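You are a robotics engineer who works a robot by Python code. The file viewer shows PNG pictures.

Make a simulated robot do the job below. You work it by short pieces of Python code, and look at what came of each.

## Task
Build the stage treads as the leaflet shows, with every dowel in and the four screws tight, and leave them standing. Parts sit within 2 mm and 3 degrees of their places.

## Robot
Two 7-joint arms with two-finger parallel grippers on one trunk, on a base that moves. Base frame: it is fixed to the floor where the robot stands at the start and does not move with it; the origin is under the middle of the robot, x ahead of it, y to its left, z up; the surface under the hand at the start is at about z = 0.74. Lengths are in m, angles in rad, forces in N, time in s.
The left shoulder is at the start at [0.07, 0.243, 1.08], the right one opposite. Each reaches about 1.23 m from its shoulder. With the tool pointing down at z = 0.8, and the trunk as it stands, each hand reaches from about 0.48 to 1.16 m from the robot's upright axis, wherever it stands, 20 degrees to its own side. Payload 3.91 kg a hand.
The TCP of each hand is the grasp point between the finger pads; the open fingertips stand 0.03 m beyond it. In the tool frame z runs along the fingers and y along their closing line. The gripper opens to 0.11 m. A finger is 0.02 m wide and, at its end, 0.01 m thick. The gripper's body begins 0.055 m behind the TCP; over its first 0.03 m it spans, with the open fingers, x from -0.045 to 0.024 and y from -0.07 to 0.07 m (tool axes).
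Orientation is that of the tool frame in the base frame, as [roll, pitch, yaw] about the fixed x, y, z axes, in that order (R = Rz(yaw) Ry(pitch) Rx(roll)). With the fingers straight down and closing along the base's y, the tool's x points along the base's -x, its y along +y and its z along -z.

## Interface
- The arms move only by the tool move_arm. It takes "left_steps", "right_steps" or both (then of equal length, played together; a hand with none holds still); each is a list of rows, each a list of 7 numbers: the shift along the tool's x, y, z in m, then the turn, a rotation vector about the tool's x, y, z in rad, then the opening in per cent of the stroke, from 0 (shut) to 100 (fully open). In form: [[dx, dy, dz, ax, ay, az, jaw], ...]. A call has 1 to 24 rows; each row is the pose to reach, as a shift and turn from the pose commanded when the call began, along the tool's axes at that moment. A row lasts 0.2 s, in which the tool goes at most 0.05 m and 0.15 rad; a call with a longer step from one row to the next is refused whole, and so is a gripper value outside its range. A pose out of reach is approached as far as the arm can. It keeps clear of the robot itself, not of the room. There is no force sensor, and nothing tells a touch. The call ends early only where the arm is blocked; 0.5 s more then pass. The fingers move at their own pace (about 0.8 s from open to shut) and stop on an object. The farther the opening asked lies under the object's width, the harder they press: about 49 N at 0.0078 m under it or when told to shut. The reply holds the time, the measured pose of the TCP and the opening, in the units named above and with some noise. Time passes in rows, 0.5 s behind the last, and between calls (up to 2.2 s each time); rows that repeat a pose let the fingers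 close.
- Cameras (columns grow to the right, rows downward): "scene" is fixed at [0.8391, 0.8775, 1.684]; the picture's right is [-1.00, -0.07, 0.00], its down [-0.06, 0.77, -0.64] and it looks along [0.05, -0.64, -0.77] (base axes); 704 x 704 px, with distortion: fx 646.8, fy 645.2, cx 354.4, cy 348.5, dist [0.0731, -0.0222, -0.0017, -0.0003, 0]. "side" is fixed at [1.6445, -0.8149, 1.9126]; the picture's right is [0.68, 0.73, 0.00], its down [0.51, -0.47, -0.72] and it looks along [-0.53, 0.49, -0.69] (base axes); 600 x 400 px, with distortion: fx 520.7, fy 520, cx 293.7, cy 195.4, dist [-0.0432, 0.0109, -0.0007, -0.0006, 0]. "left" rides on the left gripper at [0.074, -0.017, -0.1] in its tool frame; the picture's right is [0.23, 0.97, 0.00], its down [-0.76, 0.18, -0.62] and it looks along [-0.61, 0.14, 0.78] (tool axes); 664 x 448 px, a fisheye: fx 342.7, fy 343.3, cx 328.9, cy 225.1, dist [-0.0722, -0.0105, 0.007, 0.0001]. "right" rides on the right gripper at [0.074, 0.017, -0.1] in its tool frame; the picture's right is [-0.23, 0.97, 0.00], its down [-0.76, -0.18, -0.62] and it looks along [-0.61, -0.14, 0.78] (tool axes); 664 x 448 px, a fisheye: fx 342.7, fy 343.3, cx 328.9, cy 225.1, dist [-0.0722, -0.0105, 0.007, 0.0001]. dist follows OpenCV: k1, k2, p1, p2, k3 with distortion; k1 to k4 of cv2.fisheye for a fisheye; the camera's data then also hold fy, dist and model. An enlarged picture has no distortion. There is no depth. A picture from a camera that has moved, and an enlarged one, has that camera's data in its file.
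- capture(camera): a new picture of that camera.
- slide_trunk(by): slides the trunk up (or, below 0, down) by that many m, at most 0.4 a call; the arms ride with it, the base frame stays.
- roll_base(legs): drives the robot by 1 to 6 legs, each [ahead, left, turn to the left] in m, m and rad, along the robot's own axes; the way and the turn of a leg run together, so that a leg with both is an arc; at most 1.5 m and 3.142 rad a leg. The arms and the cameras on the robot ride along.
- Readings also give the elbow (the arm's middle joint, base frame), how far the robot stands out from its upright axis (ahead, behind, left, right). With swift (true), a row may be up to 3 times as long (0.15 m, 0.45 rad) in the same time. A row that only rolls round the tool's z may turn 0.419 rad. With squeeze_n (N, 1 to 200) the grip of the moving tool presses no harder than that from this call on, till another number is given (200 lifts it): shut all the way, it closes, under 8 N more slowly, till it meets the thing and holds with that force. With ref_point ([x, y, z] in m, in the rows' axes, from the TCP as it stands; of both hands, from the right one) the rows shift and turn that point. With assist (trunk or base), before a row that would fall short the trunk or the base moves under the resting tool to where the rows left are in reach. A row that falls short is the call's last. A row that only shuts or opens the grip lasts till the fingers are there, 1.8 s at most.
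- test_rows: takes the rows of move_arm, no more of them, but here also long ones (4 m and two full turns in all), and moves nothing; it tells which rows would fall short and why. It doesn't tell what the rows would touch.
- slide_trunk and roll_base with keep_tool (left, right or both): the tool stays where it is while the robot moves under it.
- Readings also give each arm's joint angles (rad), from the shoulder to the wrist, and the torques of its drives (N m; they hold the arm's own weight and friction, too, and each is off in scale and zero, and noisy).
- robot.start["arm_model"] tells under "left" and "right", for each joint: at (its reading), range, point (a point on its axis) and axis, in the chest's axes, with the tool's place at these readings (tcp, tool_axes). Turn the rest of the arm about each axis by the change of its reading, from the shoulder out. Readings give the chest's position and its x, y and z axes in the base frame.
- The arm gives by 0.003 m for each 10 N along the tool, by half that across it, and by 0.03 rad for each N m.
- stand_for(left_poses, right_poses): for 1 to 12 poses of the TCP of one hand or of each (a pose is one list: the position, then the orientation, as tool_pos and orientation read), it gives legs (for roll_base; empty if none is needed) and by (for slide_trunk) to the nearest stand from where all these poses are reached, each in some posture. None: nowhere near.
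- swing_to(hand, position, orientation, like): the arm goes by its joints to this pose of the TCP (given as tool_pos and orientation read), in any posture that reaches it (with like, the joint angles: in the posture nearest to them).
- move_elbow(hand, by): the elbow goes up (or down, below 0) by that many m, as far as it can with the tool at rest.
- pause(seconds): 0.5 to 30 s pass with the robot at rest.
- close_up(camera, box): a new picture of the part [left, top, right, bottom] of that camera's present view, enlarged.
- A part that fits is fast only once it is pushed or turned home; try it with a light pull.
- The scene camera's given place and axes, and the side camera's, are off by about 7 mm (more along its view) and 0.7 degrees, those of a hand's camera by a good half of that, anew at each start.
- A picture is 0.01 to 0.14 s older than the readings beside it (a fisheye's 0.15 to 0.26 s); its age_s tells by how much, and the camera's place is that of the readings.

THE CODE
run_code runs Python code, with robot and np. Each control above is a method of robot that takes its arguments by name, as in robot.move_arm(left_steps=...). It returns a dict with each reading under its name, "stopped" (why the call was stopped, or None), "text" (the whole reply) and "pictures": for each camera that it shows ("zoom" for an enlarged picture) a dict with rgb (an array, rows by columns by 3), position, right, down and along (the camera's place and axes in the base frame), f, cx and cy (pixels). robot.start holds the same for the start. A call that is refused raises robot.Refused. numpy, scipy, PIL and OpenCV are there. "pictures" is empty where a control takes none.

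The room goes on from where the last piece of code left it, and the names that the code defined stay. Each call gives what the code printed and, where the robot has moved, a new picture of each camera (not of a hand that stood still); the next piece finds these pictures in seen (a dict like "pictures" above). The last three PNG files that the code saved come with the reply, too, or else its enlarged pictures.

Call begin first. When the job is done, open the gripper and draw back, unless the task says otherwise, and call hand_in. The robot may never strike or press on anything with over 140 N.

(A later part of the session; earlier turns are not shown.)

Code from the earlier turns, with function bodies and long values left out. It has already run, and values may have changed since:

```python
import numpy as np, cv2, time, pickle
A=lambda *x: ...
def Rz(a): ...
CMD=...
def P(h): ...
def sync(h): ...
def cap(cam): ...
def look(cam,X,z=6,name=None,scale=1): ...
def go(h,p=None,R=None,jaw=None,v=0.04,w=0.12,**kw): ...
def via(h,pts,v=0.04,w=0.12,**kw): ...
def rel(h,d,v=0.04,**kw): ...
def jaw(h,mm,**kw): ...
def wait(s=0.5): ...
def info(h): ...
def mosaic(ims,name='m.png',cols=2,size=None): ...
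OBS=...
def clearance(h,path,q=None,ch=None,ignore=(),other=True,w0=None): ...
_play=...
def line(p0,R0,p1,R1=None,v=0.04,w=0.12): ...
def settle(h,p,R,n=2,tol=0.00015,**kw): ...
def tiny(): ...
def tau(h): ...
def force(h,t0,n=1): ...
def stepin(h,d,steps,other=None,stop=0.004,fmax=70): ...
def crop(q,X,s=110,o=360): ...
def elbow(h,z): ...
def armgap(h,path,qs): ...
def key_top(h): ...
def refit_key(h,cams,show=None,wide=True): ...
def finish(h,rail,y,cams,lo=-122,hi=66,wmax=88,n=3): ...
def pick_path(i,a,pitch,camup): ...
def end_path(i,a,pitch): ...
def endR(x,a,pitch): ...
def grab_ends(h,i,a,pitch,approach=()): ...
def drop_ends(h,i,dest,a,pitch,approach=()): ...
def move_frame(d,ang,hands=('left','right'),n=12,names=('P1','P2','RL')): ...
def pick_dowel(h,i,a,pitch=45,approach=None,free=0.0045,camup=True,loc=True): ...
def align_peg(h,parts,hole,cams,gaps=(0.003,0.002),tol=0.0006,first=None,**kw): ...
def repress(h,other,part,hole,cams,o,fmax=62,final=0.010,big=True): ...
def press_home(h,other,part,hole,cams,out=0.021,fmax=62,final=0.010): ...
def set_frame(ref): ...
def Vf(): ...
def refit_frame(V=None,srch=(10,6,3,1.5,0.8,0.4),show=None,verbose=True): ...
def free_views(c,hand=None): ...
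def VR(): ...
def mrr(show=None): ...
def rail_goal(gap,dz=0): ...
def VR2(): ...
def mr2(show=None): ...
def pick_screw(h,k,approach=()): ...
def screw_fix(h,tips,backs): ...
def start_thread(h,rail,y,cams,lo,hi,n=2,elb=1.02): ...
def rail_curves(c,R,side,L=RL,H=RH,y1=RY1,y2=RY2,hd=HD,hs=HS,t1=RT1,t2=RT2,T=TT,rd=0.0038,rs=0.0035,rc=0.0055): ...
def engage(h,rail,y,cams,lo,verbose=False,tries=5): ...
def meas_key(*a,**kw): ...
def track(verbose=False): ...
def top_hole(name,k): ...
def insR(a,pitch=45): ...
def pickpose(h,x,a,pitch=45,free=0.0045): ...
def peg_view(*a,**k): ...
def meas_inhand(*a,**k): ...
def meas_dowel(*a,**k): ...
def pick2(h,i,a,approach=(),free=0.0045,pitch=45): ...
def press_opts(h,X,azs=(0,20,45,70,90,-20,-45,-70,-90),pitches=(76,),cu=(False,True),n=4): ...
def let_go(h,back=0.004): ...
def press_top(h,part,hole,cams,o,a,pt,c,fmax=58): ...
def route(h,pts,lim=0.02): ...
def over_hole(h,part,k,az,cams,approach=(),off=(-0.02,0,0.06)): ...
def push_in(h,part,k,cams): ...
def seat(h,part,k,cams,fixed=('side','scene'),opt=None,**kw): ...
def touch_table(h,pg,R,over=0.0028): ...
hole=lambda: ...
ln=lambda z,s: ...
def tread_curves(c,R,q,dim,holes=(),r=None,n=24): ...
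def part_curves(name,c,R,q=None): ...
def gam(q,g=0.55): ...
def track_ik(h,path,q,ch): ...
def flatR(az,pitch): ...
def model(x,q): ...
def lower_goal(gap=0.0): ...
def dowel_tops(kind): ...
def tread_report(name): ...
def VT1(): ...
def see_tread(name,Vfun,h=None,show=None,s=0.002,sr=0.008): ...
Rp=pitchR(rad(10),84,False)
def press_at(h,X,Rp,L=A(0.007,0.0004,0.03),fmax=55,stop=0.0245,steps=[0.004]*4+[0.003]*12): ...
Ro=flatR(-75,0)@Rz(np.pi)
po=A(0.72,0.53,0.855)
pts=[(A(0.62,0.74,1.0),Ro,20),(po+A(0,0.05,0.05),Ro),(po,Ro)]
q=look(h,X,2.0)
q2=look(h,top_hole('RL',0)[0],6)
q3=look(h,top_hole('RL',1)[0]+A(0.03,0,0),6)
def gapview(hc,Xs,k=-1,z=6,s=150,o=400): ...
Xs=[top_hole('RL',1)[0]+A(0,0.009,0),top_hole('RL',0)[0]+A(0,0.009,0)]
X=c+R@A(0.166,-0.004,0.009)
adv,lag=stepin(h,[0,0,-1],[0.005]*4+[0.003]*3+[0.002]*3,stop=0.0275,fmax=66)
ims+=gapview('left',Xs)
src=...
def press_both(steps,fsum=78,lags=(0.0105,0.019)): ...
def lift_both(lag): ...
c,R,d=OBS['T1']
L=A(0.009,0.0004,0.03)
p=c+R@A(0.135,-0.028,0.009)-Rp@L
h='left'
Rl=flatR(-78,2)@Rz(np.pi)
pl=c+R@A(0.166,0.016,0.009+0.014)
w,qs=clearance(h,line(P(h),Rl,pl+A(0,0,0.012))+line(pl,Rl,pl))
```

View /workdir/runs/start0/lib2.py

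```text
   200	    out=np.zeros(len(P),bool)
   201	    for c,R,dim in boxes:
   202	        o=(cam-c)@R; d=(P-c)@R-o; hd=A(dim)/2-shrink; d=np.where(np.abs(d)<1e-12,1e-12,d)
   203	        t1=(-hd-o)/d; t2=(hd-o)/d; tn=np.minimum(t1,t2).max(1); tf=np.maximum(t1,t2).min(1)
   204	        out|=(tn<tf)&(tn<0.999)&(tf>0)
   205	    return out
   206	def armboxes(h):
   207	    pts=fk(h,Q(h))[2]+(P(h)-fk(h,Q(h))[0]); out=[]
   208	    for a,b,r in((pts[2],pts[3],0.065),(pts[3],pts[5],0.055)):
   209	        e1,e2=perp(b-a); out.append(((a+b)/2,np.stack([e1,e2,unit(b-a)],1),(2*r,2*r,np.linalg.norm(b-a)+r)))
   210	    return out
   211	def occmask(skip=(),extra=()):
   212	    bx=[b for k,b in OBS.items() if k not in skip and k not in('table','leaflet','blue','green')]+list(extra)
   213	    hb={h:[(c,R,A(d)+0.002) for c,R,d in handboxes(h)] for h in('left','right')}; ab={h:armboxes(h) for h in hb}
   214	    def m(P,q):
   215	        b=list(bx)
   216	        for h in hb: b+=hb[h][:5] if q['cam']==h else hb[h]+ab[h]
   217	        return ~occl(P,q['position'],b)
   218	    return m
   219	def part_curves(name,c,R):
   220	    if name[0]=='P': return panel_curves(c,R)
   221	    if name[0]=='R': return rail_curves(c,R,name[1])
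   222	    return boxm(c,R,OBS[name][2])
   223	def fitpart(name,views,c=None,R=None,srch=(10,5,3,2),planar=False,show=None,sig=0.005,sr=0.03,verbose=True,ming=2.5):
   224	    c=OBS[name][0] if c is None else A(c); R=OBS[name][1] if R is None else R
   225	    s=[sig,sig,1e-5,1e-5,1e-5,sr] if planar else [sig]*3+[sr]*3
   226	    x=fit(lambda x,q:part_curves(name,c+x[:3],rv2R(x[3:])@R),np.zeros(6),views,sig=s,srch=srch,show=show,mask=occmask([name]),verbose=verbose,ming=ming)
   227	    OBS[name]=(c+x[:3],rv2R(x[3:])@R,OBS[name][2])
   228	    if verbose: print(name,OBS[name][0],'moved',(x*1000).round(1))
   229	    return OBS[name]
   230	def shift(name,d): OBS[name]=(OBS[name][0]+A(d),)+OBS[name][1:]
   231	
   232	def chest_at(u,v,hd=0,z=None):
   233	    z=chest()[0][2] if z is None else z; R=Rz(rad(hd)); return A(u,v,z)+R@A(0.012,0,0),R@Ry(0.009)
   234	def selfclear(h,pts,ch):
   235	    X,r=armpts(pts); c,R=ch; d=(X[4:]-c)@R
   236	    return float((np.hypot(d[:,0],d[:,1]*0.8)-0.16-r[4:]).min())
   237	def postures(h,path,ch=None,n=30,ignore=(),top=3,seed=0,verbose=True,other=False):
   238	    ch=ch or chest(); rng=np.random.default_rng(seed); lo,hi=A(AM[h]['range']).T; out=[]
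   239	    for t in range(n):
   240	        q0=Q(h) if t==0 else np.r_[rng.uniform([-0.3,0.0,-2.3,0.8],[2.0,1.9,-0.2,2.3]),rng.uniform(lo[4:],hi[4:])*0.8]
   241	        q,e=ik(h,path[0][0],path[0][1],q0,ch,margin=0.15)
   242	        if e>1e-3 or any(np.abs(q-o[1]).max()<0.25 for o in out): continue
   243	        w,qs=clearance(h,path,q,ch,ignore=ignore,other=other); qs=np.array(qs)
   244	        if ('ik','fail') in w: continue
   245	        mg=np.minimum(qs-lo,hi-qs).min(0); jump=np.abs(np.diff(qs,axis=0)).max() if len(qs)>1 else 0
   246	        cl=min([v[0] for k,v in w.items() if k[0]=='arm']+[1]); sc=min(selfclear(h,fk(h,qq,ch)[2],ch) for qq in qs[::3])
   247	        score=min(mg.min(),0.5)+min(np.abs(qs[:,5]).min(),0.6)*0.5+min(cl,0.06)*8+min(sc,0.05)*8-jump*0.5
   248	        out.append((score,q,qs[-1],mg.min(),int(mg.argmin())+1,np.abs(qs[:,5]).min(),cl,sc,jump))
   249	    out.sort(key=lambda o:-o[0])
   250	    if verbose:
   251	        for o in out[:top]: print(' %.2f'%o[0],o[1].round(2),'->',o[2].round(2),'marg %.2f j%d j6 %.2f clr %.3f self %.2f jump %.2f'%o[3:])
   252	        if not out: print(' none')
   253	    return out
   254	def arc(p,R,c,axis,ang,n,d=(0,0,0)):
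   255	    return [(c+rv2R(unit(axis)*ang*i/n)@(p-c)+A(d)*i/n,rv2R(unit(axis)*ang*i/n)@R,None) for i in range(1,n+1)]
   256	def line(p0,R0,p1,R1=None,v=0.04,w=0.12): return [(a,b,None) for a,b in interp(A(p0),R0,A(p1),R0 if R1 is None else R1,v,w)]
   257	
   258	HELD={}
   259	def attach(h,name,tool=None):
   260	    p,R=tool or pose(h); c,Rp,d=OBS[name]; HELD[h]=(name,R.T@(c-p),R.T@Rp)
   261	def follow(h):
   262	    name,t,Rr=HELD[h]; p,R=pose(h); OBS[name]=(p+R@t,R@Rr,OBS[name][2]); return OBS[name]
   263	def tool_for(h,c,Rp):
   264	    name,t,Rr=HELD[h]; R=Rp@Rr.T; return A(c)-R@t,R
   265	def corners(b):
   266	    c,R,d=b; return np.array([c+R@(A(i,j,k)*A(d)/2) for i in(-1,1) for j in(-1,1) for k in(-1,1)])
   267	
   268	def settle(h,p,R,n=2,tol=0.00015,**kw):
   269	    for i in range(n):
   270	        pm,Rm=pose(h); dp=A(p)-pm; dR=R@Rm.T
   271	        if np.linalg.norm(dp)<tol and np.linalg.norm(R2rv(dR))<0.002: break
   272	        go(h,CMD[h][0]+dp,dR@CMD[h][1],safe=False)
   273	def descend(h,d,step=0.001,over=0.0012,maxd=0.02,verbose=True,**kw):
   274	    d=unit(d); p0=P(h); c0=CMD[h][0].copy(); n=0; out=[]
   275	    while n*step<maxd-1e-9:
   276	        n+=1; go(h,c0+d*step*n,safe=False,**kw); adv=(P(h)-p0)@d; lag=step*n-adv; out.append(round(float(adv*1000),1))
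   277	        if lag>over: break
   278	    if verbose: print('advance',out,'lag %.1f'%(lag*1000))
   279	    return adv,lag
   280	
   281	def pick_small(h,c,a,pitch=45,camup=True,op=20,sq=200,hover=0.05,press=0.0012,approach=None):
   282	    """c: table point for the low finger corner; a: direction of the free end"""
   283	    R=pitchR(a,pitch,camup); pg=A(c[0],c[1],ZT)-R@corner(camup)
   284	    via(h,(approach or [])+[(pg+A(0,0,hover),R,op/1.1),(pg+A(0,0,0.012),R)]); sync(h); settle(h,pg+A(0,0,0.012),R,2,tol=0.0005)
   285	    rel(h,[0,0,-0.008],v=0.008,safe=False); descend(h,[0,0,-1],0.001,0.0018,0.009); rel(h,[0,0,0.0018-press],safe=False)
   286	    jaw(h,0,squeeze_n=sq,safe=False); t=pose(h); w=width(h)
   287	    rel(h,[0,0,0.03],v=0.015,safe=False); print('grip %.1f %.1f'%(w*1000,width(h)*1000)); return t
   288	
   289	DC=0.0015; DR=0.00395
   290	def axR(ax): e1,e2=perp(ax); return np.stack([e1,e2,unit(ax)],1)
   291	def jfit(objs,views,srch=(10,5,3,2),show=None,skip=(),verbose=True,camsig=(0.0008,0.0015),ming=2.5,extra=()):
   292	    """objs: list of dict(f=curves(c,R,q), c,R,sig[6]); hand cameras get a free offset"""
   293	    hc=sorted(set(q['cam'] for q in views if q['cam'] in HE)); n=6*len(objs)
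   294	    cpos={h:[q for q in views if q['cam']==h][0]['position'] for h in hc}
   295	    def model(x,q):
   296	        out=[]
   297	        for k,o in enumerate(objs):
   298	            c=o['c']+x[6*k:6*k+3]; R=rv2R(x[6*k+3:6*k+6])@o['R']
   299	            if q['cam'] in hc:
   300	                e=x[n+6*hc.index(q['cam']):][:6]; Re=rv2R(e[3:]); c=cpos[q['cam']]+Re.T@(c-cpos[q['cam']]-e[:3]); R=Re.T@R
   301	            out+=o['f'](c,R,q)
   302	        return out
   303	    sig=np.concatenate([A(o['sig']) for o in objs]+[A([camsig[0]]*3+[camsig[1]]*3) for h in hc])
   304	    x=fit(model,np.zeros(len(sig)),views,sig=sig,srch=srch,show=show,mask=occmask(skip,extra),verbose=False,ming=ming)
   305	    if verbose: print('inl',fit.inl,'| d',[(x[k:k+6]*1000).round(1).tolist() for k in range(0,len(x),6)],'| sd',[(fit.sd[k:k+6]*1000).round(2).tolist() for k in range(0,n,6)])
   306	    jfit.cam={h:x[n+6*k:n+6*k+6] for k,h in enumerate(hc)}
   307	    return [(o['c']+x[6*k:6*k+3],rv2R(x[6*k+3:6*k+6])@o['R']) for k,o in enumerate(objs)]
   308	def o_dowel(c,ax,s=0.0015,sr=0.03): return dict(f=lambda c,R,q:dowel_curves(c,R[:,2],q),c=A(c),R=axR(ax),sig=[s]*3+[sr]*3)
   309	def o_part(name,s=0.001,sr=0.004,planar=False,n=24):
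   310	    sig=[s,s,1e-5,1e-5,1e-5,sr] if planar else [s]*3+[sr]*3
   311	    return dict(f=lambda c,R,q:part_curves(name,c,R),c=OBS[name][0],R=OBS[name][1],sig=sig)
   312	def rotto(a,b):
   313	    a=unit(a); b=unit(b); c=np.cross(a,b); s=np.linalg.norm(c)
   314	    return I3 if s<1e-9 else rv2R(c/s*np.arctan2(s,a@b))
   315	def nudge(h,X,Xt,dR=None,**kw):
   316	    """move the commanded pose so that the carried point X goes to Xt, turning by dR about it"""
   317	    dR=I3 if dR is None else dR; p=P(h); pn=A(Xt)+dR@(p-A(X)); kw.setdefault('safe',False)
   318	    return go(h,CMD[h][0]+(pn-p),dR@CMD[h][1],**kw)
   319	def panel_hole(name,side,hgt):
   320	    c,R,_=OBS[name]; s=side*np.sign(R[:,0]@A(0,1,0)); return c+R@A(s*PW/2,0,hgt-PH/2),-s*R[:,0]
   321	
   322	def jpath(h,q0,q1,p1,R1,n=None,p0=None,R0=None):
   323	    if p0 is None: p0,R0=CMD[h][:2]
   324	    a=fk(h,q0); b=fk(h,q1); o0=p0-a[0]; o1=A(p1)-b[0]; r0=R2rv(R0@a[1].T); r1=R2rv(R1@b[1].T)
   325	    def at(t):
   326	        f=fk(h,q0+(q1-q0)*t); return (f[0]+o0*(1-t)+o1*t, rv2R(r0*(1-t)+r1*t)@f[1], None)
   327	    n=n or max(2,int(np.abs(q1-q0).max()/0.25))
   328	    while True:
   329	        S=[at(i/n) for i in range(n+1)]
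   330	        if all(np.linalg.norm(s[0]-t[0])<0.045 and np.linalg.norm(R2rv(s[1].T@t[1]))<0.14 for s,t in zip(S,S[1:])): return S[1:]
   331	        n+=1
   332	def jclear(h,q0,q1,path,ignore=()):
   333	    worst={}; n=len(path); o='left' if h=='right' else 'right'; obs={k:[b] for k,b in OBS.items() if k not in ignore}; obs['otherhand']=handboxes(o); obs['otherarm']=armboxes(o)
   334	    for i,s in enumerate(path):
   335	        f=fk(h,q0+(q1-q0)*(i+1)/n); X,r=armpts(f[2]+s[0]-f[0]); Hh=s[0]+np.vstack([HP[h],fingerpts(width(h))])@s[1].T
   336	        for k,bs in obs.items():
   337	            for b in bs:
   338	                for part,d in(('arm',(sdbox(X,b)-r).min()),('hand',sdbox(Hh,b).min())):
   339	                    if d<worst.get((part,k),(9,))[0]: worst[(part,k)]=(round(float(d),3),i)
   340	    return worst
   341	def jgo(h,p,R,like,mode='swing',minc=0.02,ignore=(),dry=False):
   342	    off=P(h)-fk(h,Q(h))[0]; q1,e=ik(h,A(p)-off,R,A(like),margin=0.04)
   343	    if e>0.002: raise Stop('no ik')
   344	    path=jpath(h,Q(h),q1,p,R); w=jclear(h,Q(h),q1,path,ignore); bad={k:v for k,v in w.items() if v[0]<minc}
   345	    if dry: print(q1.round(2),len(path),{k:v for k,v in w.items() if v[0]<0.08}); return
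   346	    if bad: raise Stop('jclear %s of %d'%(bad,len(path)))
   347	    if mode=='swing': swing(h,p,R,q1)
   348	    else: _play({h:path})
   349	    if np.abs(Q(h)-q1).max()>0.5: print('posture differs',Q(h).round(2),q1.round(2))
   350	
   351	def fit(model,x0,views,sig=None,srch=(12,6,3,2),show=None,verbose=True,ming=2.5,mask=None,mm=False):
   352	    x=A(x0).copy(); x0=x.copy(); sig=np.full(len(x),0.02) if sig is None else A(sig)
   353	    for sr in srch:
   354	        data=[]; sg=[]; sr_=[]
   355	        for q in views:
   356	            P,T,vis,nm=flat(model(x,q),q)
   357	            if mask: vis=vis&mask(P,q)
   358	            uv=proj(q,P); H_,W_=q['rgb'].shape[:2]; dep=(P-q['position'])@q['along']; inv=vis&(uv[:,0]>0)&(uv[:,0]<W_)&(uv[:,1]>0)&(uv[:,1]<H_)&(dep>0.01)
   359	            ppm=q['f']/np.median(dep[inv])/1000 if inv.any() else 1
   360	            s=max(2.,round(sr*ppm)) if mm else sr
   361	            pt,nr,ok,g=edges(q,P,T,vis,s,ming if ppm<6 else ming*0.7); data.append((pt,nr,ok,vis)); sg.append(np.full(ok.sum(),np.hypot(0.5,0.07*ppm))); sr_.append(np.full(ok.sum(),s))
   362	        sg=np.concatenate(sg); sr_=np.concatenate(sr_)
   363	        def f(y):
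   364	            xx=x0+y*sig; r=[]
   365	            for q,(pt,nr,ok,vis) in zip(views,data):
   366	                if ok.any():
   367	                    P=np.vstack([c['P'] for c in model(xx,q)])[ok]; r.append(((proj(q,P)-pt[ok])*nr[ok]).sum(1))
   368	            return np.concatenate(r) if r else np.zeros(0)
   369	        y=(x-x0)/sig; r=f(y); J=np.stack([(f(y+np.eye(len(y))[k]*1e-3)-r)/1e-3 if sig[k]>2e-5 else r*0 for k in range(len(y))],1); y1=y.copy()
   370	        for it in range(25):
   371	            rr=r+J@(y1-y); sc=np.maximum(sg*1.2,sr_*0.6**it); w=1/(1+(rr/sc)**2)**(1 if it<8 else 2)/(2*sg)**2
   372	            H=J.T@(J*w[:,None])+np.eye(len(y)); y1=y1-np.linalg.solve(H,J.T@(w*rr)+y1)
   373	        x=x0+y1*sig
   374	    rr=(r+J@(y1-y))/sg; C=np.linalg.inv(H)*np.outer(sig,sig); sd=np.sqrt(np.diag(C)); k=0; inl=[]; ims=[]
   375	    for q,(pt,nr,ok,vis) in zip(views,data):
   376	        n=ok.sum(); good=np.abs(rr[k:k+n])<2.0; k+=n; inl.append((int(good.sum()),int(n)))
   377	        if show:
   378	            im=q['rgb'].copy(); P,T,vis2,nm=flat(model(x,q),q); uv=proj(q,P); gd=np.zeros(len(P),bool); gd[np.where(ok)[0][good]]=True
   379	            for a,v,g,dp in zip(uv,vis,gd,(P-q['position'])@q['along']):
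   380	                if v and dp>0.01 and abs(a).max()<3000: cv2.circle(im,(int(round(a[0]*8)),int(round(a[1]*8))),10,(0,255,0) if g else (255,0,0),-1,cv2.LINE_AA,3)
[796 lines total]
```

View /workdir/runs/start0/lib2.py

```text
   380	                if v and dp>0.01 and abs(a).max()<3000: cv2.circle(im,(int(round(a[0]*8)),int(round(a[1]*8))),10,(0,255,0) if g else (255,0,0),-1,cv2.LINE_AA,3)
   381	            ims.append(im)
   382	    if show: mosaic(ims,show,cols=min(len(ims),3 if len(ims)!=4 else 4),size=(500 if len(ims)!=4 else 390))
   383	    if verbose: print('fit inliers',inl,'sd',(sd*1000).round(2))
   384	    fit.sd=sd; fit.inl=inl; fit.C=C
   385	    return x
   386	def part_curves(name,c,R,q=None):
   387	    n=90 if (q is not None and q['cam'] in HE) else 30
   388	    if name[0]=='P': cv=panel_curves(c,R)
   389	    elif name[0]=='R': cv=rail_curves(c,R,name[1])
   390	    else: cv=boxm(c,R,OBS[name][2])
   391	    return boxm(c,R,OBS[name][2],n=n)+cv[12:]
   392	def o_part(name,s=0.001,sr=0.004,planar=False):
   393	    sig=[s,s,1e-5,1e-5,1e-5,sr] if planar else [s]*3+[sr]*3
   394	    return dict(f=lambda c,R,q:part_curves(name,c,R,q),c=OBS[name][0],R=OBS[name][1],sig=sig)
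   395	def jfit(objs,views,srch=(2.5,1.5,0.8,0.4),show=None,skip=(),verbose=True,camsig=(0.0006,0.0012),ming=2.5,extra=()):
   396	    """objs: dict(f,c,R,sig[6], hand=h optional: pose rides with that hand's error); hand cameras get a free offset"""
   397	    hc=sorted(set([q['cam'] for q in views if q['cam'] in HE]+[o['hand'] for o in objs if o.get('hand')])); n=6*len(objs)
   398	    cpos={h:P(h) for h in hc}
   399	    def world(x,k):
   400	        o=objs[k]; c=o['c']+o.get('B',I3)@x[6*k:6*k+3]; R=rv2R(o.get('B',I3)@x[6*k+3:6*k+6])@o['R']
   401	        if o.get('hand'):
   402	            h=o['hand']; e=x[n+6*hc.index(h):][:6]; Re=rv2R(e[3:]); c=cpos[h]+e[:3]+Re@(c-cpos[h]); R=Re@R
   403	        return c,R
   404	    def model(x,q):
   405	        out=[]
   406	        for k,o in enumerate(objs):
   407	            c,R=world(x,k)
   408	            if q['cam'] in hc:
   409	                e=x[n+6*hc.index(q['cam']):][:6]; Re=rv2R(e[3:]); c=cpos[q['cam']]+Re.T@(c-cpos[q['cam']]-e[:3]); R=Re.T@R
   410	            out+=o['f'](c,R,q)
   411	        return out
   412	    sig=np.concatenate([A(o['sig']) for o in objs]+[A([camsig[0]]*3+[camsig[1]]*3) for h in hc])
   413	    x=fit(model,np.zeros(len(sig)),views,sig=sig,srch=srch,show=show,mask=occmask(skip,extra),verbose=False,ming=ming,mm=True)
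   414	    if verbose: print('inl',fit.inl,'| d',*[(x[k:k+6]*1000).round(1).tolist() for k in range(0,len(x),6)],'| sd',*[(fit.sd[k:k+3]*1000).round(2).tolist() for k in range(0,len(x),6)])
   415	    jfit.tool={h:(cpos[h]+x[n+6*k:n+6*k+3],rv2R(x[n+6*k+3:n+6*k+6])@RR(h)) for k,h in enumerate(hc)}
   416	    return [world(x,k) for k in range(len(objs))]
   417	def zoom(cam,box,name=None,scale=1):
   418	    p=robot.close_up(camera=cam,box=[int(round(b)) for b in box])['pictures']['zoom']; q=wcam(p,cam)
   419	    if cam in HE:
   420	        t,R=pose(cam); q['tool']=(t,R); q['q']=Q(cam); q['given']=(q['position'],camR(q))
   421	        q['position']=t+R@MT[cam][0]; q['right'],q['down'],q['along']=(R@MT[cam][1]).T
   422	    if name: save(p['rgb'],name,scale)
   423	    return q
   424	def o_held(h,f,t,ax,sig):
   425	    """slim part in hand h: centre t, axis ax in tool frame; sig in tool axes"""
   426	    p,R=pose(h); return dict(f=f,c=p+R@t,R=R@axR(ax),sig=sig,B=R,hand=h)
   427	f_dowel=lambda c,R,q:dowel_curves(c,R[:,2],q)
   428	
   429	INH={}
   430	def meas_peg(h,f,half,parts,hole,cams,show=None,sig=(.0007,.0005,.0007,.01,.02,.01),z=4.5,srch=(2.5,1.5,0.8,0.4),verbose=True,psig=(0.0002,0.001),planar=False):
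   431	    t,ax=INH[h]; p,R=pose(h); H,hax=hole(); X=(p+R@(t+ax*half)+H)/2
   432	    V=[look(c,X,z if c==h else 6) for c in cams]
   433	    r=jfit([o_held(h,f,t,ax,sig)]+[o_part(n,*psig,planar=planar) for n in parts],V,show=show,srch=srch,verbose=verbose)
   434	    for n,(c,Rp) in zip(parts,r[1:]): OBS[n]=(c,Rp,OBS[n][2])
   435	    dc,dR=r[0]; pt,Rt=jfit.tool[h]; INH[h]=(Rt.T@(dc-pt),Rt.T@dR[:,2]); H,hax=hole(); tip=dc+dR[:,2]*half; meas_peg.V=V
   436	    if verbose: print('tip-hole',((tip-H)*1000).round(2),'axis err',(np.cross(hax,dR[:,2])*1000).round(0),'inhand',(INH[h][0]*1000).round(1),INH[h][1].round(3))
   437	    return tip,dR[:,2],H,hax
   438	def stepin(h,d,steps,other=None,stop=0.004):
   439	    d=unit(d); p0=P(h); c0=CMD[h][0].copy(); o0=P(other) if other else None; out=[]; s=0
   440	    for st in steps:
   441	        s+=st; go(h,c0+d*s,safe=False); dp=P(h)-p0; adv=dp@d
   442	        out.append('%.1f:%.1f'%(s*1000,adv*1000)+('/%.1f'%((P(other)-o0)@d*1000) if other else ''))
   443	        if s-adv>stop: break
   444	    print('cmd:adv',' '.join(out),'lateral',((dp-d*adv)*1000).round(1)); return adv,s-adv
   445	
   446	def tau(h): return A(ST[h+'_joint torques'])
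   447	def force(h,t0,n=1):
   448	    """force the hand exerts (W), from the change of the drive torques"""
   449	    J=jac(h,Q(h))[:3]; w=1/A(1.2,1.2,0.8,0.9,0.2,0.2,0.2); return np.linalg.lstsq(J.T*w[:,None],(tau(h)-t0)*w,rcond=None)[0]
   450	def stepin(h,d,steps,other=None,stop=0.004,fmax=70):
   451	    d=unit(d); p0=P(h); c0=CMD[h][0].copy(); o0=P(other) if other else None; out=[]; s=0; t0=tau(h); stepin.log=[]
   452	    for st in steps:
   453	        s+=st; go(h,c0+d*s,safe=False); dp=P(h)-p0; adv=dp@d; F=force(h,t0)@d; oa=(P(other)-o0)@d if other else 0
   454	        out.append('%.1f:%.1f'%(s*1000,adv*1000)+('/%.1f'%(oa*1000) if other else '')+'(%.0fN)'%F); stepin.log.append((s,adv,oa,F))
   455	        if s-adv>stop or F>fmax: break
   456	    print('cmd:adv',' '.join(out),'lateral',((dp-d*adv)*1000).round(1)); return adv,s-adv
   457	TIP=A(0,0,0.03)
   458	
   459	def heldclear(h,path,ignore=()):
   460	    name,t,Rr=HELD[h]; d=A(OBS[name][2])/2; X=_bp(-d[0],d[0],-d[1],d[1],-d[2],d[2],0.012)@Rr.T+t; worst={}; o='left' if h=='right' else 'right'
   461	    obs={k:[b] for k,b in OBS.items() if k!=name and k not in ignore}; obs['other']=handboxes(o)+armboxes(o)
   462	    for i,s in enumerate(path):
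   463	        W=s[0]+X@s[1].T
   464	        for k,bs in obs.items():
   465	            m=min(sdbox(W,b).min() for b in bs)
   466	            if m<worst.get(k,(9,))[0]: worst[k]=(round(float(m),4),i)
   467	    return worst
   468	def carry(h,pts,v=0.03,w=0.1,minc=0.004,ignore=(),**kw):
   469	    path=path_to(h,pts,v,w); bad={k:x for k,x in heldclear(h,path,ignore).items() if x[0]<minc}
   470	    if bad: raise Stop('held part would touch %s of %d'%(bad,len(path)))
   471	    r=play({h:path},ignore=[HELD[h][0]]+list(ignore),**kw); follow(h); return r
   472	def rail_hole(name,y,hgt,face):
   473	    """face: +1 outer, -1 inner; returns mouth and direction into the hole"""
   474	    c,R,_=OBS[name]; s=(-1 if name=='RL' else 1)*face; return c+R@A(s*TT/2,y,hgt-RH/2),-s*R[:,0]
   475	RA=Rz(-np.pi/2)
   476	
   477	def measure(names,views,s=0.002,sr=0.008,planar=(),show=None,srch=(3,1.5,0.8,0.4),verbose=True):
   478	    r=jfit([o_part(n,s,sr,planar=n in planar) for n in names],views,srch=srch,show=show,verbose=verbose)
   479	    for n,(c,R) in zip(names,r): OBS[n]=(c,R,OBS[n][2])
   480	def level(name):
   481	    c,R,d=OBS[name]; R=rotto(R[:,2],[0,0,1])@R; OBS[name]=(A(c[0],c[1],ZT+d[2]/2),R,d)
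   482	def yaw(name): R=OBS[name][1]; return np.arctan2(R[1,0],R[0,0])
   483	def wrap(a,p=2*np.pi): return (a+p/2)%p-p/2
   484	def mate_report(rail,pan,y):
   485	    s=1 if rail=='RL' else -1; out=[]
   486	    for hg in(HD,HS):
   487	        a,_=rail_hole(rail,y,hg,-1); b,ax=panel_hole(pan,s,hg); out.append(((a-b)*1000).round(2))
   488	    print(rail,pan,'rail-panel dowel',out[0],'screw',out[1],'yaw %.1f'%(wrap(yaw(rail)-yaw(pan),np.pi)*1000),'z',(corners(OBS[rail])[::2,2]*1000-ZT*1000).round(1),(corners(OBS[pan])[::2,2]*1000-ZT*1000).round(1))
   489	
   490	def hold_panel(h,name,side,pitch=35,depth=0.02,z=0.052,back=0.07,approach=()):
   491	    H,ax=panel_hole(name,side,z); R=pitchR(np.arctan2(ax[1],ax[0]),pitch); pg=H+ax*depth
   492	    via(h,list(approach)+[(pg-ax*back+A(0,0,0.03),R,36),(pg-ax*back,R)]); sync(h); settle(h,pg-ax*back,R,1)
   493	    go(h,CMD[h][0]+ax*back,v=0.02,touch=[name]); settle(h,pg,R,1); jaw(h,0,safe=False,squeeze_n=200); sync(h); info(h)
   494	
   495	def rail_from_panel(rail,pan,y,gap=0):
   496	    H,ax=panel_hole(pan,1 if rail=='RL' else -1,HD); Rt=Rz(np.arctan2(ax[1],ax[0])+(0 if rail=='RL' else np.pi)); s=1 if rail=='RL' else -1
   497	    OBS[rail]=(H-ax*gap-Rt@A(s*TT/2,y,HD-RH/2),Rt,OBS[rail][2])
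   498	
   499	def occmask(skip=(),extra=(),soft=()):
   500	    bx=[(b[0],b[1],A(b[2])-(0.007 if k in soft else 0)) for k,b in OBS.items() if k not in skip and k not in('table','leaflet','blue','green','bench','cabinet')]+list(extra)
   501	    hb={h:[(c,R,A(d)+0.002) for c,R,d in handboxes(h)] for h in('left','right')}; ab={h:armboxes(h) for h in hb}
   502	    def m(P,q):
   503	        b=list(bx)
   504	        for h in hb: b+=hb[h][:5] if q['cam']==h else hb[h]+ab[h]
   505	        return ~occl(P,q['position'],b)
   506	    return m
   507	_op=o_part
   508	def o_part(name,s=0.001,sr=0.004,planar=False):
   509	    sig=[s,s,1e-5,1e-5,1e-5,sr] if planar else [s]*3+[sr]*3
   510	    return dict(f=lambda c,R,q:part_curves(name,c,R,q),c=OBS[name][0],R=OBS[name][1],sig=sig,name=name)
   511	def jfit(objs,views,srch=(2.5,1.5,0.8,0.4),show=None,skip=(),verbose=True,camsig=(0.0006,0.0012),ming=2.5,extra=()):
   512	    """objs: dict(f,c,R,sig[6], hand=h optional: pose rides with that hand's error); hand cameras get a free offset"""
   513	    hc=sorted(set([q['cam'] for q in views if q['cam'] in HE]+[o['hand'] for o in objs if o.get('hand')])); n=6*len(objs)
   514	    cpos={h:P(h) for h in hc}
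   515	    def world(x,k):
   516	        o=objs[k]; c=o['c']+o.get('B',I3)@x[6*k:6*k+3]; R=rv2R(o.get('B',I3)@x[6*k+3:6*k+6])@o['R']
   517	        if o.get('hand'):
   518	            h=o['hand']; e=x[n+6*hc.index(h):][:6]; Re=rv2R(e[3:]); c=cpos[h]+e[:3]+Re@(c-cpos[h]); R=Re@R
   519	        return c,R
   520	    def model(x,q):
   521	        out=[]
   522	        for k,o in enumerate(objs):
   523	            c,R=world(x,k)
   524	            if q['cam'] in hc:
   525	                e=x[n+6*hc.index(q['cam']):][:6]; Re=rv2R(e[3:]); c=cpos[q['cam']]+Re.T@(c-cpos[q['cam']]-e[:3]); R=Re.T@R
   526	            out+=o['f'](c,R,q)
   527	        return out
   528	    sig=np.concatenate([A(o['sig']) for o in objs]+[A([camsig[0]]*3+[camsig[1]]*3) for h in hc])
   529	    x=fit(model,np.zeros(len(sig)),views,sig=sig,srch=srch,show=show,mask=occmask(skip,extra,[o.get('name') for o in objs]),verbose=False,ming=ming,mm=True)
   530	    if verbose: print('inl',fit.inl,'| d',*[(x[k:k+6]*1000).round(1).tolist() for k in range(0,len(x),6)],'| sd',*[(fit.sd[k:k+3]*1000).round(2).tolist() for k in range(0,len(x),6)])
   531	    jfit.tool={h:(cpos[h]+x[n+6*k:n+6*k+3],rv2R(x[n+6*k+3:n+6*k+6])@RR(h)) for k,h in enumerate(hc)}
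   532	    return [world(x,k) for k in range(len(objs))]
   533	
   534	def jg(h,p,R,like,**kw):
   535	    try: jgo(h,p,R,like,mode='rows',**kw)
   536	    except Stop as e:
   537	        if 'precheck' not in str(e): raise
   538	        print('rows refused, swinging'); jgo(h,p,R,like,mode='swing',**kw)
   539	def screw_in_hand(h,t,head,a):
   540	    p,R=t; hd=A(head[0],head[1],ZT+0.005); ax=unit(hdir(a)-A(0,0,0.033)); c=R.T@(hd+ax*0.025-p); c[1]=-0.0008 if h=='left' else 0
[796 lines total]
```

View /workdir/runs/start0/lib3.py

```text
     1	
     2	def engage(h,rail,y,cams,lo,verbose=False,tries=4):
     3	    for k in range(tries):
     4	        kc,kR,hc,ax,dphi=survey_key(h,rail,y,cams,verbose); out0=SC['out']; th=hexphi(kR)-30
     5	        if th-dphi<lo-3: dphi-=60
     6	        elif th-dphi>lo+57: dphi+=60
     7	        if abs(dphi)>12:
     8	            key_turn(h,ax,-rad(dphi),0); kc,kR,hc,ax,dphi=survey_key(h,rail,y,cams,verbose)
     9	        if k>0:
    10	            key_nudge(h,kc,kR,hc,ax,0.0045,dphi); kc,kR,hc,ax,dphi=survey_key(h,rail,y,cams,verbose)
    11	        key_nudge(h,kc,kR,hc,ax,0.0005,dphi)
    12	        key_search(h,ax,push=0.0025,r0=0.0002,r1=0.0013+0.0002*k,end=0.003)
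    13	        sv=dict(SC); kc,kR,hc,ax,dphi=meas_key(h,rail,y,cams,srch=KS,verbose=False,osig=0.0002,hsig=0.005); SC.update(sv); dep=(kc-hc)@ax; lat=np.linalg.norm(kc-hc-ax*dep)
    14	        good=dep>0.002 or (dep>0.0016 and lat<0.0005)
    15	        if verbose or not good: print('  engage',k,((kc-hc)*1000).round(2),fit.inl)
    16	        if good: return ax,dep,hexphi(kR)-30,out0
    17	        rel(h,-ax*0.013,v=0.006,safe=False)
    18	    raise Stop('not engaged')
    19	def turn_log(h,ax,total,step,tmax,feed=True):
    20	    t0=turn_log.t0; done=0; log=[]
    21	    while done<total-0.5:
    22	        a=min(step,total-done); key_turn(h,ax,rad(a),0.003*a/360 if feed else 0,check=False); done+=a
    23	        tq=(tau(h)-t0)[6]; log.append('%.0f:%.2f/%.0f'%(done,tq,err(h)[1]@ax))
    24	        if abs(tq)>tmax: break
    25	    print(' '.join(log)); return done,tq
    26	def unwind(h,ax,lo,back=0.0125):
    27	    e=err(h)[1]@ax; key_turn(h,ax,rad(-4)+min(e/1000+0.03,0),0,check=False); rel(h,-ax*back,v=0.006,safe=False); key_turn(h,ax,rad(lo-key_angle(h)),0)
    28	
    29	def stroke_log(h,rail,y,cams,lo=-122,hi=65,step=31,tmax=1.8,verbose=False,leave=True):
    30	    turn_log.t0=tau(h); ax,dep,th,out0=engage(h,rail,y,cams,lo,verbose); turn_log.t0=tau(h); rel(h,ax*0.001,safe=False)
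    31	    print('out %.2f dep %.1f from %.0f'%(out0*1000,dep*1000,th),end=' | '); done,tq=turn_log(h,ax,hi-th,step,tmax)
    32	    SC['out']=out0-0.003*(done-7)/360; SC['phi']=(th+done-7+30)%60
    33	    if leave or abs(tq)<tmax: unwind(h,ax,lo)
    34	    return ax,done,tq
    35	
    36	def key_clear(h,path,ignore=()):
    37	    pts=np.array([KEY[h][0]-KEY[h][1][:,2]*t for t in np.linspace(0,0.1,8)]); out={}
    38	    for i,s in enumerate(path):
    39	        W=s[0]+pts@s[1].T
    40	        for k,b in OBS.items():
    41	            if k in ignore: continue
    42	            d=sdbox(W,b).min()
    43	            if d<out.get(k,(9,))[0]: out[k]=(round(float(d),3),i)
    44	    return out
    45	def kvia(h,pts,minc=0.015,ignore=(),**kw):
    46	    path=path_to(h,pts); bad={k:v for k,v in key_clear(h,path,ignore).items() if v[0]<minc}
    47	    if bad: raise Stop('key would touch %s of %d'%(bad,len(path)))
    48	    return play({h:path},**kw)
    49	
    50	def panel_from_rail(pan,rail,y,gap=0):
    51	    H,hax=rail_hole(rail,y,HD,-1); c,R,d=OBS[pan]; Rr=OBS[rail][1]; x=Rr[:,0]*np.sign(Rr[:,0]@R[:,0]); Rn=np.stack([x,np.cross(Rr[:,2],x),Rr[:,2]],1)
    52	    OBS[pan]=(H-hax*(PW/2+gap)+Rr[:,2]*(PH/2-HD),Rn,d)
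    53	def pick_dowel(h,i,a,pitch=45,approach=None,free=0.0045,camup=True):
    54	    x=loc_dowel(DWL[i]); a=x[2]+np.round((rad(a)-x[2])/np.pi)*np.pi; c=A(x[0],x[1],0)-hdir(a)*(DL/2-free); print('dowel',x[:2],deg(a).round(1))
    55	    t=pick_small(h,c,a,pitch,camup=camup,approach=approach); p,R=t; cc=R.T@(A(x[0],x[1],ZT+DR)-p); cc[1]=-0.0008 if h=='left' else 0
    56	    INH[h]=(cc,unit((R.T@hdir(a))*A(1,0,1))); print(INH[h]); return t
    57	
    58	def meas_inhand(h,f=None,cams=None,show=None,sig=(.001,.0005,.001,.01,.03,.01)):
    59	    f=f or f_dowel; t,ax=INH[h]; p,R=pose(h); V=[look(c,p+R@t,4.5 if c==h else 6) for c in (cams or [h,'side','scene'])]
    60	    (dc,dR),=jfit([o_held(h,f,t,ax,sig)],V,show=show); pt,Rt=jfit.tool[h]; INH[h]=(Rt.T@(dc-pt),Rt.T@dR[:,2]); print('inhand',(INH[h][0]*1000).round(2),INH[h][1].round(3))
    61	def peg_pose(h,tip,ax,R,half=0.015):
    62	    R=rotto(R@INH[h][1],ax)@R; return A(tip)-A(ax)*half-R@INH[h][0],R
    63	def tip_to(h,X,R,back=0.04,gap=0.003,approach=(),d=None):
    64	    """closed fingertips to gap before X, along the horizontal of the tool"""
    65	    d=unit(R[:,2]*A(1,1,0)) if d is None else A(d); lead=R@A(0.0096,0,0.03); p=A(X)-lead-d*gap
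    66	    via(h,list(approach)+[(p-d*back+A(0,0,0.03),R,0),(p-d*back,R)]); sync(h); settle(h,p-d*back,R,1); go(h,CMD[h][0]+d*back,v=0.02,touch='all'); settle(h,p,R,1)
    67	
    68	def peg_view(h,f,half,parts,hole,cams,wide=True,show=None,sig=(.0003,.0002,.0003,.005,.01,.005),psig=(0.0005,0.001),verbose=True,z=4.5,planar=True,srch=(2.0,1.2,0.7,0.4)):
    69	    t,ax=INH[h]; p,R=pose(h); H,hax=hole(); X=(p+R@(t+ax*half)+H)/2
    70	    V=[look(c,X,z if c in HE else 6) for c in cams]+([look(h,H,1.6)] if wide else [])
    71	    r=jfit([o_held(h,f,t,ax,sig)]+[o_part(n,*psig,planar=planar) for n in parts],V,show=show,srch=srch,verbose=verbose)
    72	    for n,(c,Rp) in zip(parts,r[1:]): OBS[n]=(c,Rp,OBS[n][2])
    73	    dc,dR=r[0]; pt,Rt=jfit.tool[h]; INH[h]=(Rt.T@(dc-pt),Rt.T@dR[:,2]); H,hax=hole(); tip=dc+dR[:,2]*half; peg_view.V=V
    74	    print('tip-hole',((tip-H)*1000).round(2),'axis err',(np.cross(hax,dR[:,2])*1000).round(0),'inhand',(INH[h][0]*1000).round(1))
    75	    return tip,dR[:,2],H,hax
    76	
    77	def press2(h,d,steps,other,fmax=45,maxadv=1,stall=None,gain=0.9,verbose=True):
    78	    """h pushes along d; the other hand's command is moved against it so that it stays in place"""
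    79	    d=unit(d); p0=P(h); o0=P(other); c0=CMD[h][0].copy(); oc0=CMD[other][0].copy(); t0=tau(h); t1=tau(other); s=0; so=0; out=[]; press2.log=[]; adv=oa=0
    80	    for st in steps:
    81	        s+=st; _play({h:[(c0+d*s,CMD[h][1],None)],other:[(oc0-d*so,CMD[other][1],None)]},check=False)
    82	        adv=(P(h)-p0)@d; oa=(P(other)-o0)@d; F=force(h,t0)@d; Fo=-force(other,t1)@d; so=max(0,so+gain*oa)
    83	        out.append('%.0f:%.1f/%.1f(%.0f,%.0fN)'%(s*1000,adv*1000,oa*1000,F,Fo)); press2.log.append((s,adv,oa,F,Fo))
    84	        if max(F,Fo)>fmax or adv-oa>maxadv: break
    85	    if verbose: print(' '.join(out),'lateral',((P(h)-p0-d*adv)*1000).round(1))
    86	    press2.c0=(c0,oc0,s,so); return adv,oa,s-adv
    87	def unload2(h,other,d,extra=0.0):
    88	    d=unit(d); c0,oc0,s,so=press2.c0; l=press2.log[-1]; lag=max(l[0]-l[1],0); ol=max(-(CMD[other][0]-oc0)@d+l[2],0); n=4
    89	    _play({h:[(CMD[h][0]-d*(lag+extra)*i/n,CMD[h][1],None) for i in range(1,n+1)],other:[(CMD[other][0]+d*(ol+extra)*i/n,CMD[other][1],None) for i in range(1,n+1)]},check=False)
    90	
    91	def meas_dowel(part,hole,out,cams,show=None,z=4.5,wide=None,osig=0.003,planar=True,psig=(0.001,0.003)):
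    92	    H,hax=hole(); V=[look(c,H-hax*out/2,z if c in HE else 6) for c in cams]+([look(wide,H,1.6)] if wide else [])
    93	    (c,Rp),=jfit([o_part(part,*psig,planar=planar)],V,verbose=False,srch=(3,1.5,0.8,0.4)); OBS[part]=(c,Rp,OBS[part][2]); H,hax=hole(); Ra=axR(hax)
    94	    best=None
    95	    for o0 in out+A(-1,0,1)*osig:
    96	        o=dict(f=f_dowel,c=H-hax*(o0-0.015),R=Ra,B=Ra,sig=[.0003,.0003,osig,.02,.02,1e-5]); op=o_part(part,0.0003,0.001,planar=planar); op['name']=None
    97	        r=jfit([o,op],V,verbose=False,srch=(2,1.2,0.7,0.4)); sc=sum(a for a,b in fit.inl)
    98	        if best is None or sc>best[0]: best=(sc,o0,r,fit.inl)
    99	    if show: o['c']=H-hax*(best[1]-0.015); jfit([o,op],V,verbose=False,srch=(2,1.2,0.7,0.4),show=show)
   100	    (dc,dR),(c,Rp)=best[2]; OBS[part]=(c,Rp,OBS[part][2]); H,hax=hole(); end=dc-dR[:,2]*0.015; o=-(end-H)@hax
   101	    print('dowel out %.2f'%(o*1000),'lateral',((end-H+hax*o)*1000).round(2),best[3]); return o,end
   102	
   103	def grip_top(h,name,side=1,depth=0.022,off=0.0,pitch=90,approach=()):
   104	    c,R,d=OBS[name]; x=R[:,0]*np.sign(R[:,0]@A(0,side,0)); Rg=pitchR(np.arctan2(x[1],x[0]),pitch); pg=c+x*off+A(0,0,d[2]/2-depth)-Rg[:,1]*FY[h]
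   105	    via(h,list(approach)+[(pg+A(0,0,0.075),Rg,40)]); sync(h); settle(h,pg+A(0,0,0.075),Rg,1); go(h,CMD[h][0]-A(0,0,0.075),v=0.02,touch=[name]); settle(h,pg,Rg,2,tol=0.0005)
   106	    jaw(h,0,safe=False,squeeze_n=200); sync(h); attach(h,name); info(h)
   107	
   108	def panel_goal(pan,rail,y,gap,dz=0):
   109	    sv=OBS[pan]; panel_from_rail(pan,rail,y,gap); c,R,d=OBS[pan]; OBS[pan]=sv; return c+A(0,0,dz),R
   110	def part_nudge(h,name,c,R,v=0.005):
   111	    c0,R0,_=OBS[name]; nudge(h,c0,c,R@R0.T,v=v); follow(h)
   112	lead=lambda h:P(h)+RR(h)@A(0.0096,0,0.03)
   113	def back_to(h,X,d,gap=0.0005):
   114	    for i in range(2): rel(h,(A(X)-A(d)*gap)-lead(h),v=0.012,safe=False)
   115	
   116	def screw_view(h,rail,y,cams,name='m.png'):
   117	    O,ax=rail_hole(rail,y,HS,1); V=[look(c,O-ax*0.015,4.5 if c==h else 6) for c in cams]+[look(h,O,1.6)]
   118	    (c,Rp),=jfit([o_part(rail,0.0005,0.001,planar=True)],V,verbose=False); OBS[rail]=(c,Rp,OBS[rail][2]); O,ax=rail_hole(rail,y,HS,1)
   119	    t,R=jfit.tool[h]; cc=t+R@INH[h][0]; a=R@INH[h][1]; V=[truecam(q) for q in V[:-1]]; screw_view.V=V; ims=[]; screw_view.org=[]
   120	    for q in V:
   121	        q2=dict(q); q2['rgb']=mark(q,[cc+a*s for s in(0.025,0.015,0.005)],r=1); im=mark(q2,[O],(0,255,0),r=1); q2['rgb']=im; s=170 if q['cam']==h else 85
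   122	        u=proj(q,O-ax*0.012).astype(int); H,W=im.shape[:2]; screw_view.org.append((np.clip(u[0]-s,0,W-2*s),np.clip(u[1]-s,0,H-2*s),510/(2*s))); ims.append(crop(q2,O-ax*0.012,s,510))
   123	    mosaic(ims,name,3); tip=cc+a*0.025; print('tip-hole',((tip-O)*1000).round(2),'axis err',(np.cross(ax,a)*1000).round(0),fit.inl); return tip,a,O,ax
   124	def screw_click(pts):
   125	    return tri([(screw_view.V[k],((x-510*k+0.5)/screw_view.org[k][2]-0.5+screw_view.org[k][0],(y+0.5)/screw_view.org[k][2]-0.5+screw_view.org[k][1])) for k,(x,y) in pts.items()])
   126	
   127	def elbow(h,z):
   128	    for i in range(2):
   129	        by=z-ST[h+'_elbow'][2]
   130	        if abs(by)>0.01: r=upd(robot.move_elbow(hand=h,by=float(by)))
   131	    sync(h); info(h)
   132	def stroke_path(h,O,ax,out,lo=-122,hi=65):
   133	    return [key_pose(h,O-ax*out,hexframe(ax,a+30))+(68.5,) for a in np.linspace(lo,hi,8)]
   134	def meas_screw(h,rail,y,lo=0.0,hi=0.034,cams=None,show=None,verbose=True,guess=None):
   135	    O,ax=rail_hole(rail,y,HS,1); X=O-ax*(lo+hi)*0.3; V=[look(c,X,5.5 if c==h else 6) for c in (cams or [h,'scene' if h=='left' else 'side'])]+[look(h,O,1.6)]
   136	    (c,Rp),=jfit([o_part(rail,0.0007,0.001,planar=True)],V,verbose=verbose); OBS[rail]=(c,Rp,OBS[rail][2]); O,ax=rail_hole(rail,y,HS,1)
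   137	    q=truecam(V[0]); sc,s,off=head_scan(q,O,ax,lo,hi); side=unit(np.cross(ax,O-q['position'])); hd=O-ax*s+side*off
   138	    hx=hex_angle(q,hd,ax); meas_screw.V=V; meas_screw.q=q; meas_screw.hex=hx[1]; meas_screw.head=hd
   139	    e1,e2=perp(ax); a=np.linspace(0,2*np.pi,12,endpoint=False)[:,None]; up=A(0,0,1); rt=np.cross(ax,up); an=rad(hx[1]+60*np.arange(6))[:,None]; ring=np.cos(a)*e1+np.sin(a)*e2
   140	    meas_screw.im=mark(q,np.vstack([hd+ring*0.005,O+ring*0.0051,hd+up*hx[2]+rt*hx[3]+0.00231*(np.cos(an)*up+np.sin(an)*rt)]),r=1)
   141	    ims=[dict(q,rgb=meas_screw.im)]+[dict(v,rgb=mark(v,hd+ring*0.005,r=1)) for v in V[1:-1]]; mosaic([crop(v,O-ax*s*0.6,200 if k==0 else 90,450) for k,v in enumerate(ims)],'m.png',3)
   142	    if verbose: print('out %.2f off %.1f score %.0f hex %.0f (%.0f)'%(s*1000,off*1000,sc,hx[1],hx[0]),fit.inl)
   143	    return s,O,ax
   144	
   145	def key_top(h):
   146	    q=look(h,TTOP,4); im=q['rgb'].astype(int); m=((im.min(2)>150)&(im.max(2)-im.min(2)<30)).astype(np.uint8); n,lab,st,cen=cv2.connectedComponentsWithStats(m); uv=proj(q,TTOP)
   147	    k=min([k for k in range(1,n) if st[k,4]>200],key=lambda k:np.linalg.norm(cen[k]-uv)); X=hit(q,cen[k],0.8755)
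   148	    s=0.11; res=0.0003; im=patch(q,X,s,res,0.872).astype(int); g=((im[...,1]>im[...,0]*1.6)&(im[...,1]>im[...,2]*1.3)).astype(np.uint8); ys,xs=np.where(g); r=cv2.minAreaRect(np.stack([xs,ys],1).astype(np.float32)); b=cv2.boxPoints(r)
   149	    e=max([b[1]-b[0],b[2]-b[1]],key=np.linalg.norm); return X,wrap(np.arctan2(-e[0],-e[1]),np.pi)
   150	def refit_key(h,cams,show=None,wide=True):
   151	    p,R=pose(h); V=[look(c,p+R@(KEY[h][0]*(0.8 if c==h else 0.55)),4.5 if c==h else 6) for c in cams]
   152	    for sr,s in(((4,2.5,1.2,0.6),1),((1.2,0.6,0.4),0.3)):
   153	        ok=o_key(h,[.002*s,.002*s,.001*s,.02*s,.02*s,.02]); ok['f']=key_full; (kc,kR),=jfit([ok],V,srch=sr,show=show,coarse=False); set_key(h,kc,kR)
   154	    print('key',(KEY[h][0]*1000).round(1),KEY[h][1][:,2].round(3)); return kc,kR
   155	
   156	def finish(h,rail,y,cams,lo=-122,hi=66,wmax=88,n=3):
   157	    for k in range(n):
   158	        ax,dep,th,out0=engage(h,rail,y,cams,lo); t0=tau(h); w0=0; rel(h,ax*0.001,safe=False); done=0; log=[]; w=0
   159	        while done<hi-th-0.5:
   160	            left=out0-0.003*max(done-7,0)/360
   161	            a=3 if w<-50 else (7.8 if left<0.0008 else 23); a=min(a,hi-th-done)
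   162	            key_turn(h,ax,rad(a),0.003*a/360,check=False); done+=a; w=err(h)[1]@ax; log.append('%.0f:%.1f/%.0f'%(done,(tau(h)-t0)[6],w))
   163	            if w<-wmax: break
   164	        print('out %.2f from %.0f |'%(out0*1000,th),' '.join(log)); tight=w<-wmax
   165	        for i in range(8):
   166	            if err(h)[1]@ax>-14: break
   167	            key_turn(h,ax,rad(-1.5) if err(h)[1]@ax>-40 else rad(-2.5),0,check=False)
   168	        key_turn(h,ax,rad(-1.5),0,check=False); SC['out']=out0-0.003*(done-8)/360; SC['phi']=(key_angle(h)+29)%60
   169	        rel(h,-ax*0.0125,v=0.006,safe=False)
   170	        if tight: return True
[309 lines total]
```

```python
import inspect
tiny(); wait(0.5); info('left'); info('right')
lag=press_both([(0.003,0.004)]*3+[(0.002,0.003)]*8, fsum=78, lags=(0.0105,0.019)); lift_both(lag)
info('left'); info('right')
```

```text
left p [0.6749 0.4179 0.9083] z [ 0.209 -0.977 -0.029] x [-0.978 -0.209  0.002] w 0.0 err [-2.2 -3.8 -1.6] [4. 5. 4.] q [ 1.08  0.74 -1.91  1.59 -2.51 -0.65 -1.19] elb [0.41 0.94 1.23]
right p [0.7242 0.3881 0.9264] z [ 0.105  0.02  -0.994] x [-0.979 -0.173 -0.107] w 0.1 err [-1.6 -3.5  1.3] [3. 4. 1.] q [ 1.16  0.4  -1.62  1.59 -2.06  1.32 -2.07] elb [ 0.5  -0.07  1.23]
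L3:3.4(1) R4:4.8(2) | L6:3.5(4) R8:4.9(11) | L9:3.6(7) R12:4.9(24) | L11:3.6(15) R15:5.0(27) | L13:3.7(21) R18:5.0(34) | L14:4.4(21) R21:5.5(37) | L15:4.8(23) R24:5.8(44) | L15:4.8(22) R25:5.8(41)
left p [0.6745 0.4188 0.9086] z [ 0.21  -0.977 -0.028] x [-0.978 -0.21   0.002] w 0.0 err [-2.6 -2.8 -1.5] [3. 5. 5.] q [ 1.08  0.74 -1.91  1.59 -2.51 -0.65 -1.19] elb [0.41 0.94 1.23]
right p [0.7243 0.3899 0.9233] z [ 0.104  0.017 -0.994] x [-0.98  -0.169 -0.106] w 0.1 err [-1.5 -1.7 -1. ] [ 0.  5. -4.] q [ 1.16  0.4  -1.61  1.6  -2.07  1.33 -2.06] elb [ 0.5  -0.06  1.23]
at 3866 s; pictures: scene, side, t.png
```

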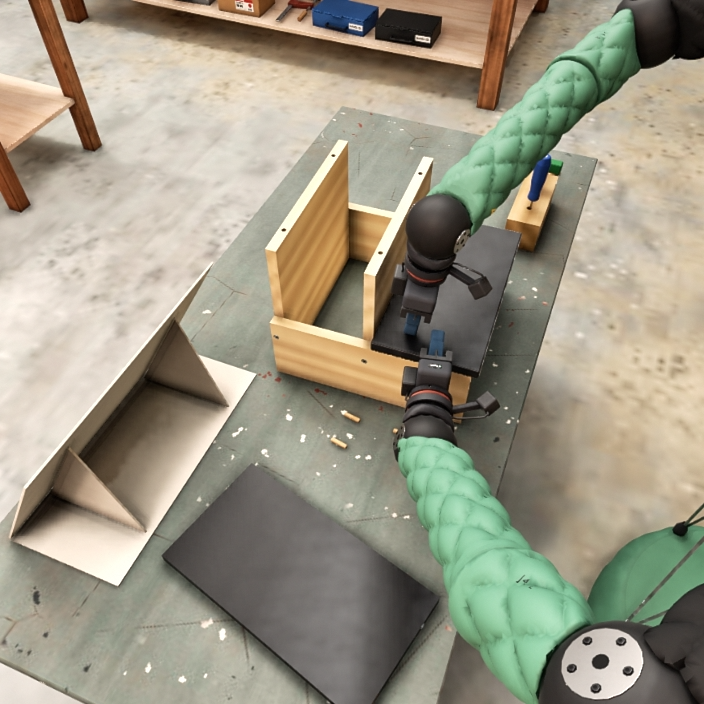

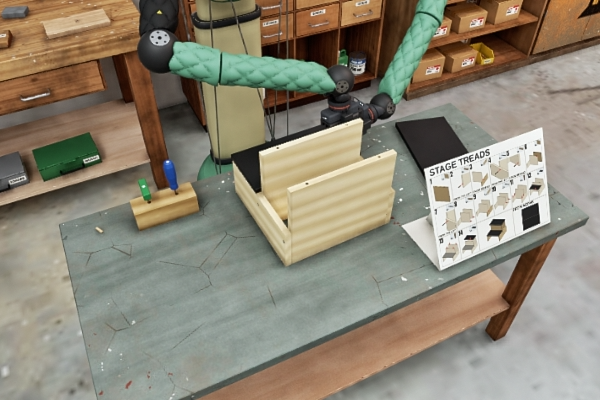

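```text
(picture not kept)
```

```python
tiny()
rel('right',[0,-0.04,0.06],v=0.02,safe=False)
rel('left',[0,0.02,0.02],v=0.015,safe=False)
rel('left',[0,0.08,0.0],v=0.03,safe=False)
Ro=flatR(-75,0)@Rz(np.pi)
info('left'); print(Ro.round(2))
route('left',[(A(0.70,0.56,0.93),None),(A(0.70,0.56,0.93),Ro),(A(0.72,0.53,0.855),Ro)])
print({k:(v[0].round(4),v[2]) for k,v in OBS.items()})
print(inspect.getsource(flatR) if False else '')
```

```text
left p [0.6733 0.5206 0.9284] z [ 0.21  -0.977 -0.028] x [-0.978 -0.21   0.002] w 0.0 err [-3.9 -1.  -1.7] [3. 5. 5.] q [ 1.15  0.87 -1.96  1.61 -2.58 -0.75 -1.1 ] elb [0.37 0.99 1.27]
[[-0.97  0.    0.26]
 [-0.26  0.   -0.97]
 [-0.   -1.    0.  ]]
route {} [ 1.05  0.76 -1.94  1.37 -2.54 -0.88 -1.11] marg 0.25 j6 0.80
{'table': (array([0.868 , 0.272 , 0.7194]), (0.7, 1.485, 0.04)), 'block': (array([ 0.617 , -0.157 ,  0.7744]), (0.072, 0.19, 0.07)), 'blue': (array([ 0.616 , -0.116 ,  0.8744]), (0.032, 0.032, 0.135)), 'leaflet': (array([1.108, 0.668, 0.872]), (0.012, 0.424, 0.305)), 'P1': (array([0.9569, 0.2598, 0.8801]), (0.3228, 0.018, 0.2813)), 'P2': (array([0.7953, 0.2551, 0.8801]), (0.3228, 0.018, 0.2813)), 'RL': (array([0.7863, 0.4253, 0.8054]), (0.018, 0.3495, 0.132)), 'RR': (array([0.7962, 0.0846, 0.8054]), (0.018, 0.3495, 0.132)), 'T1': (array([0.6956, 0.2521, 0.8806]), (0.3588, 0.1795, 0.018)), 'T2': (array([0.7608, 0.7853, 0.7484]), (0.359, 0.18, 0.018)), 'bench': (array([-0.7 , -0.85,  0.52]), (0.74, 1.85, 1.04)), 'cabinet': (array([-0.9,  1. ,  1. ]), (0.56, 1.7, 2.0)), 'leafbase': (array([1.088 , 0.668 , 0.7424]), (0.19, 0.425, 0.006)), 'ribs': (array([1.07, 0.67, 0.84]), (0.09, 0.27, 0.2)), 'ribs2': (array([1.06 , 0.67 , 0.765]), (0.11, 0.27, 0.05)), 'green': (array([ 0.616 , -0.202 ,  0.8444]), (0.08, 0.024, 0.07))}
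at 3871 s; pictures: scene, right, left, side, t.png
```

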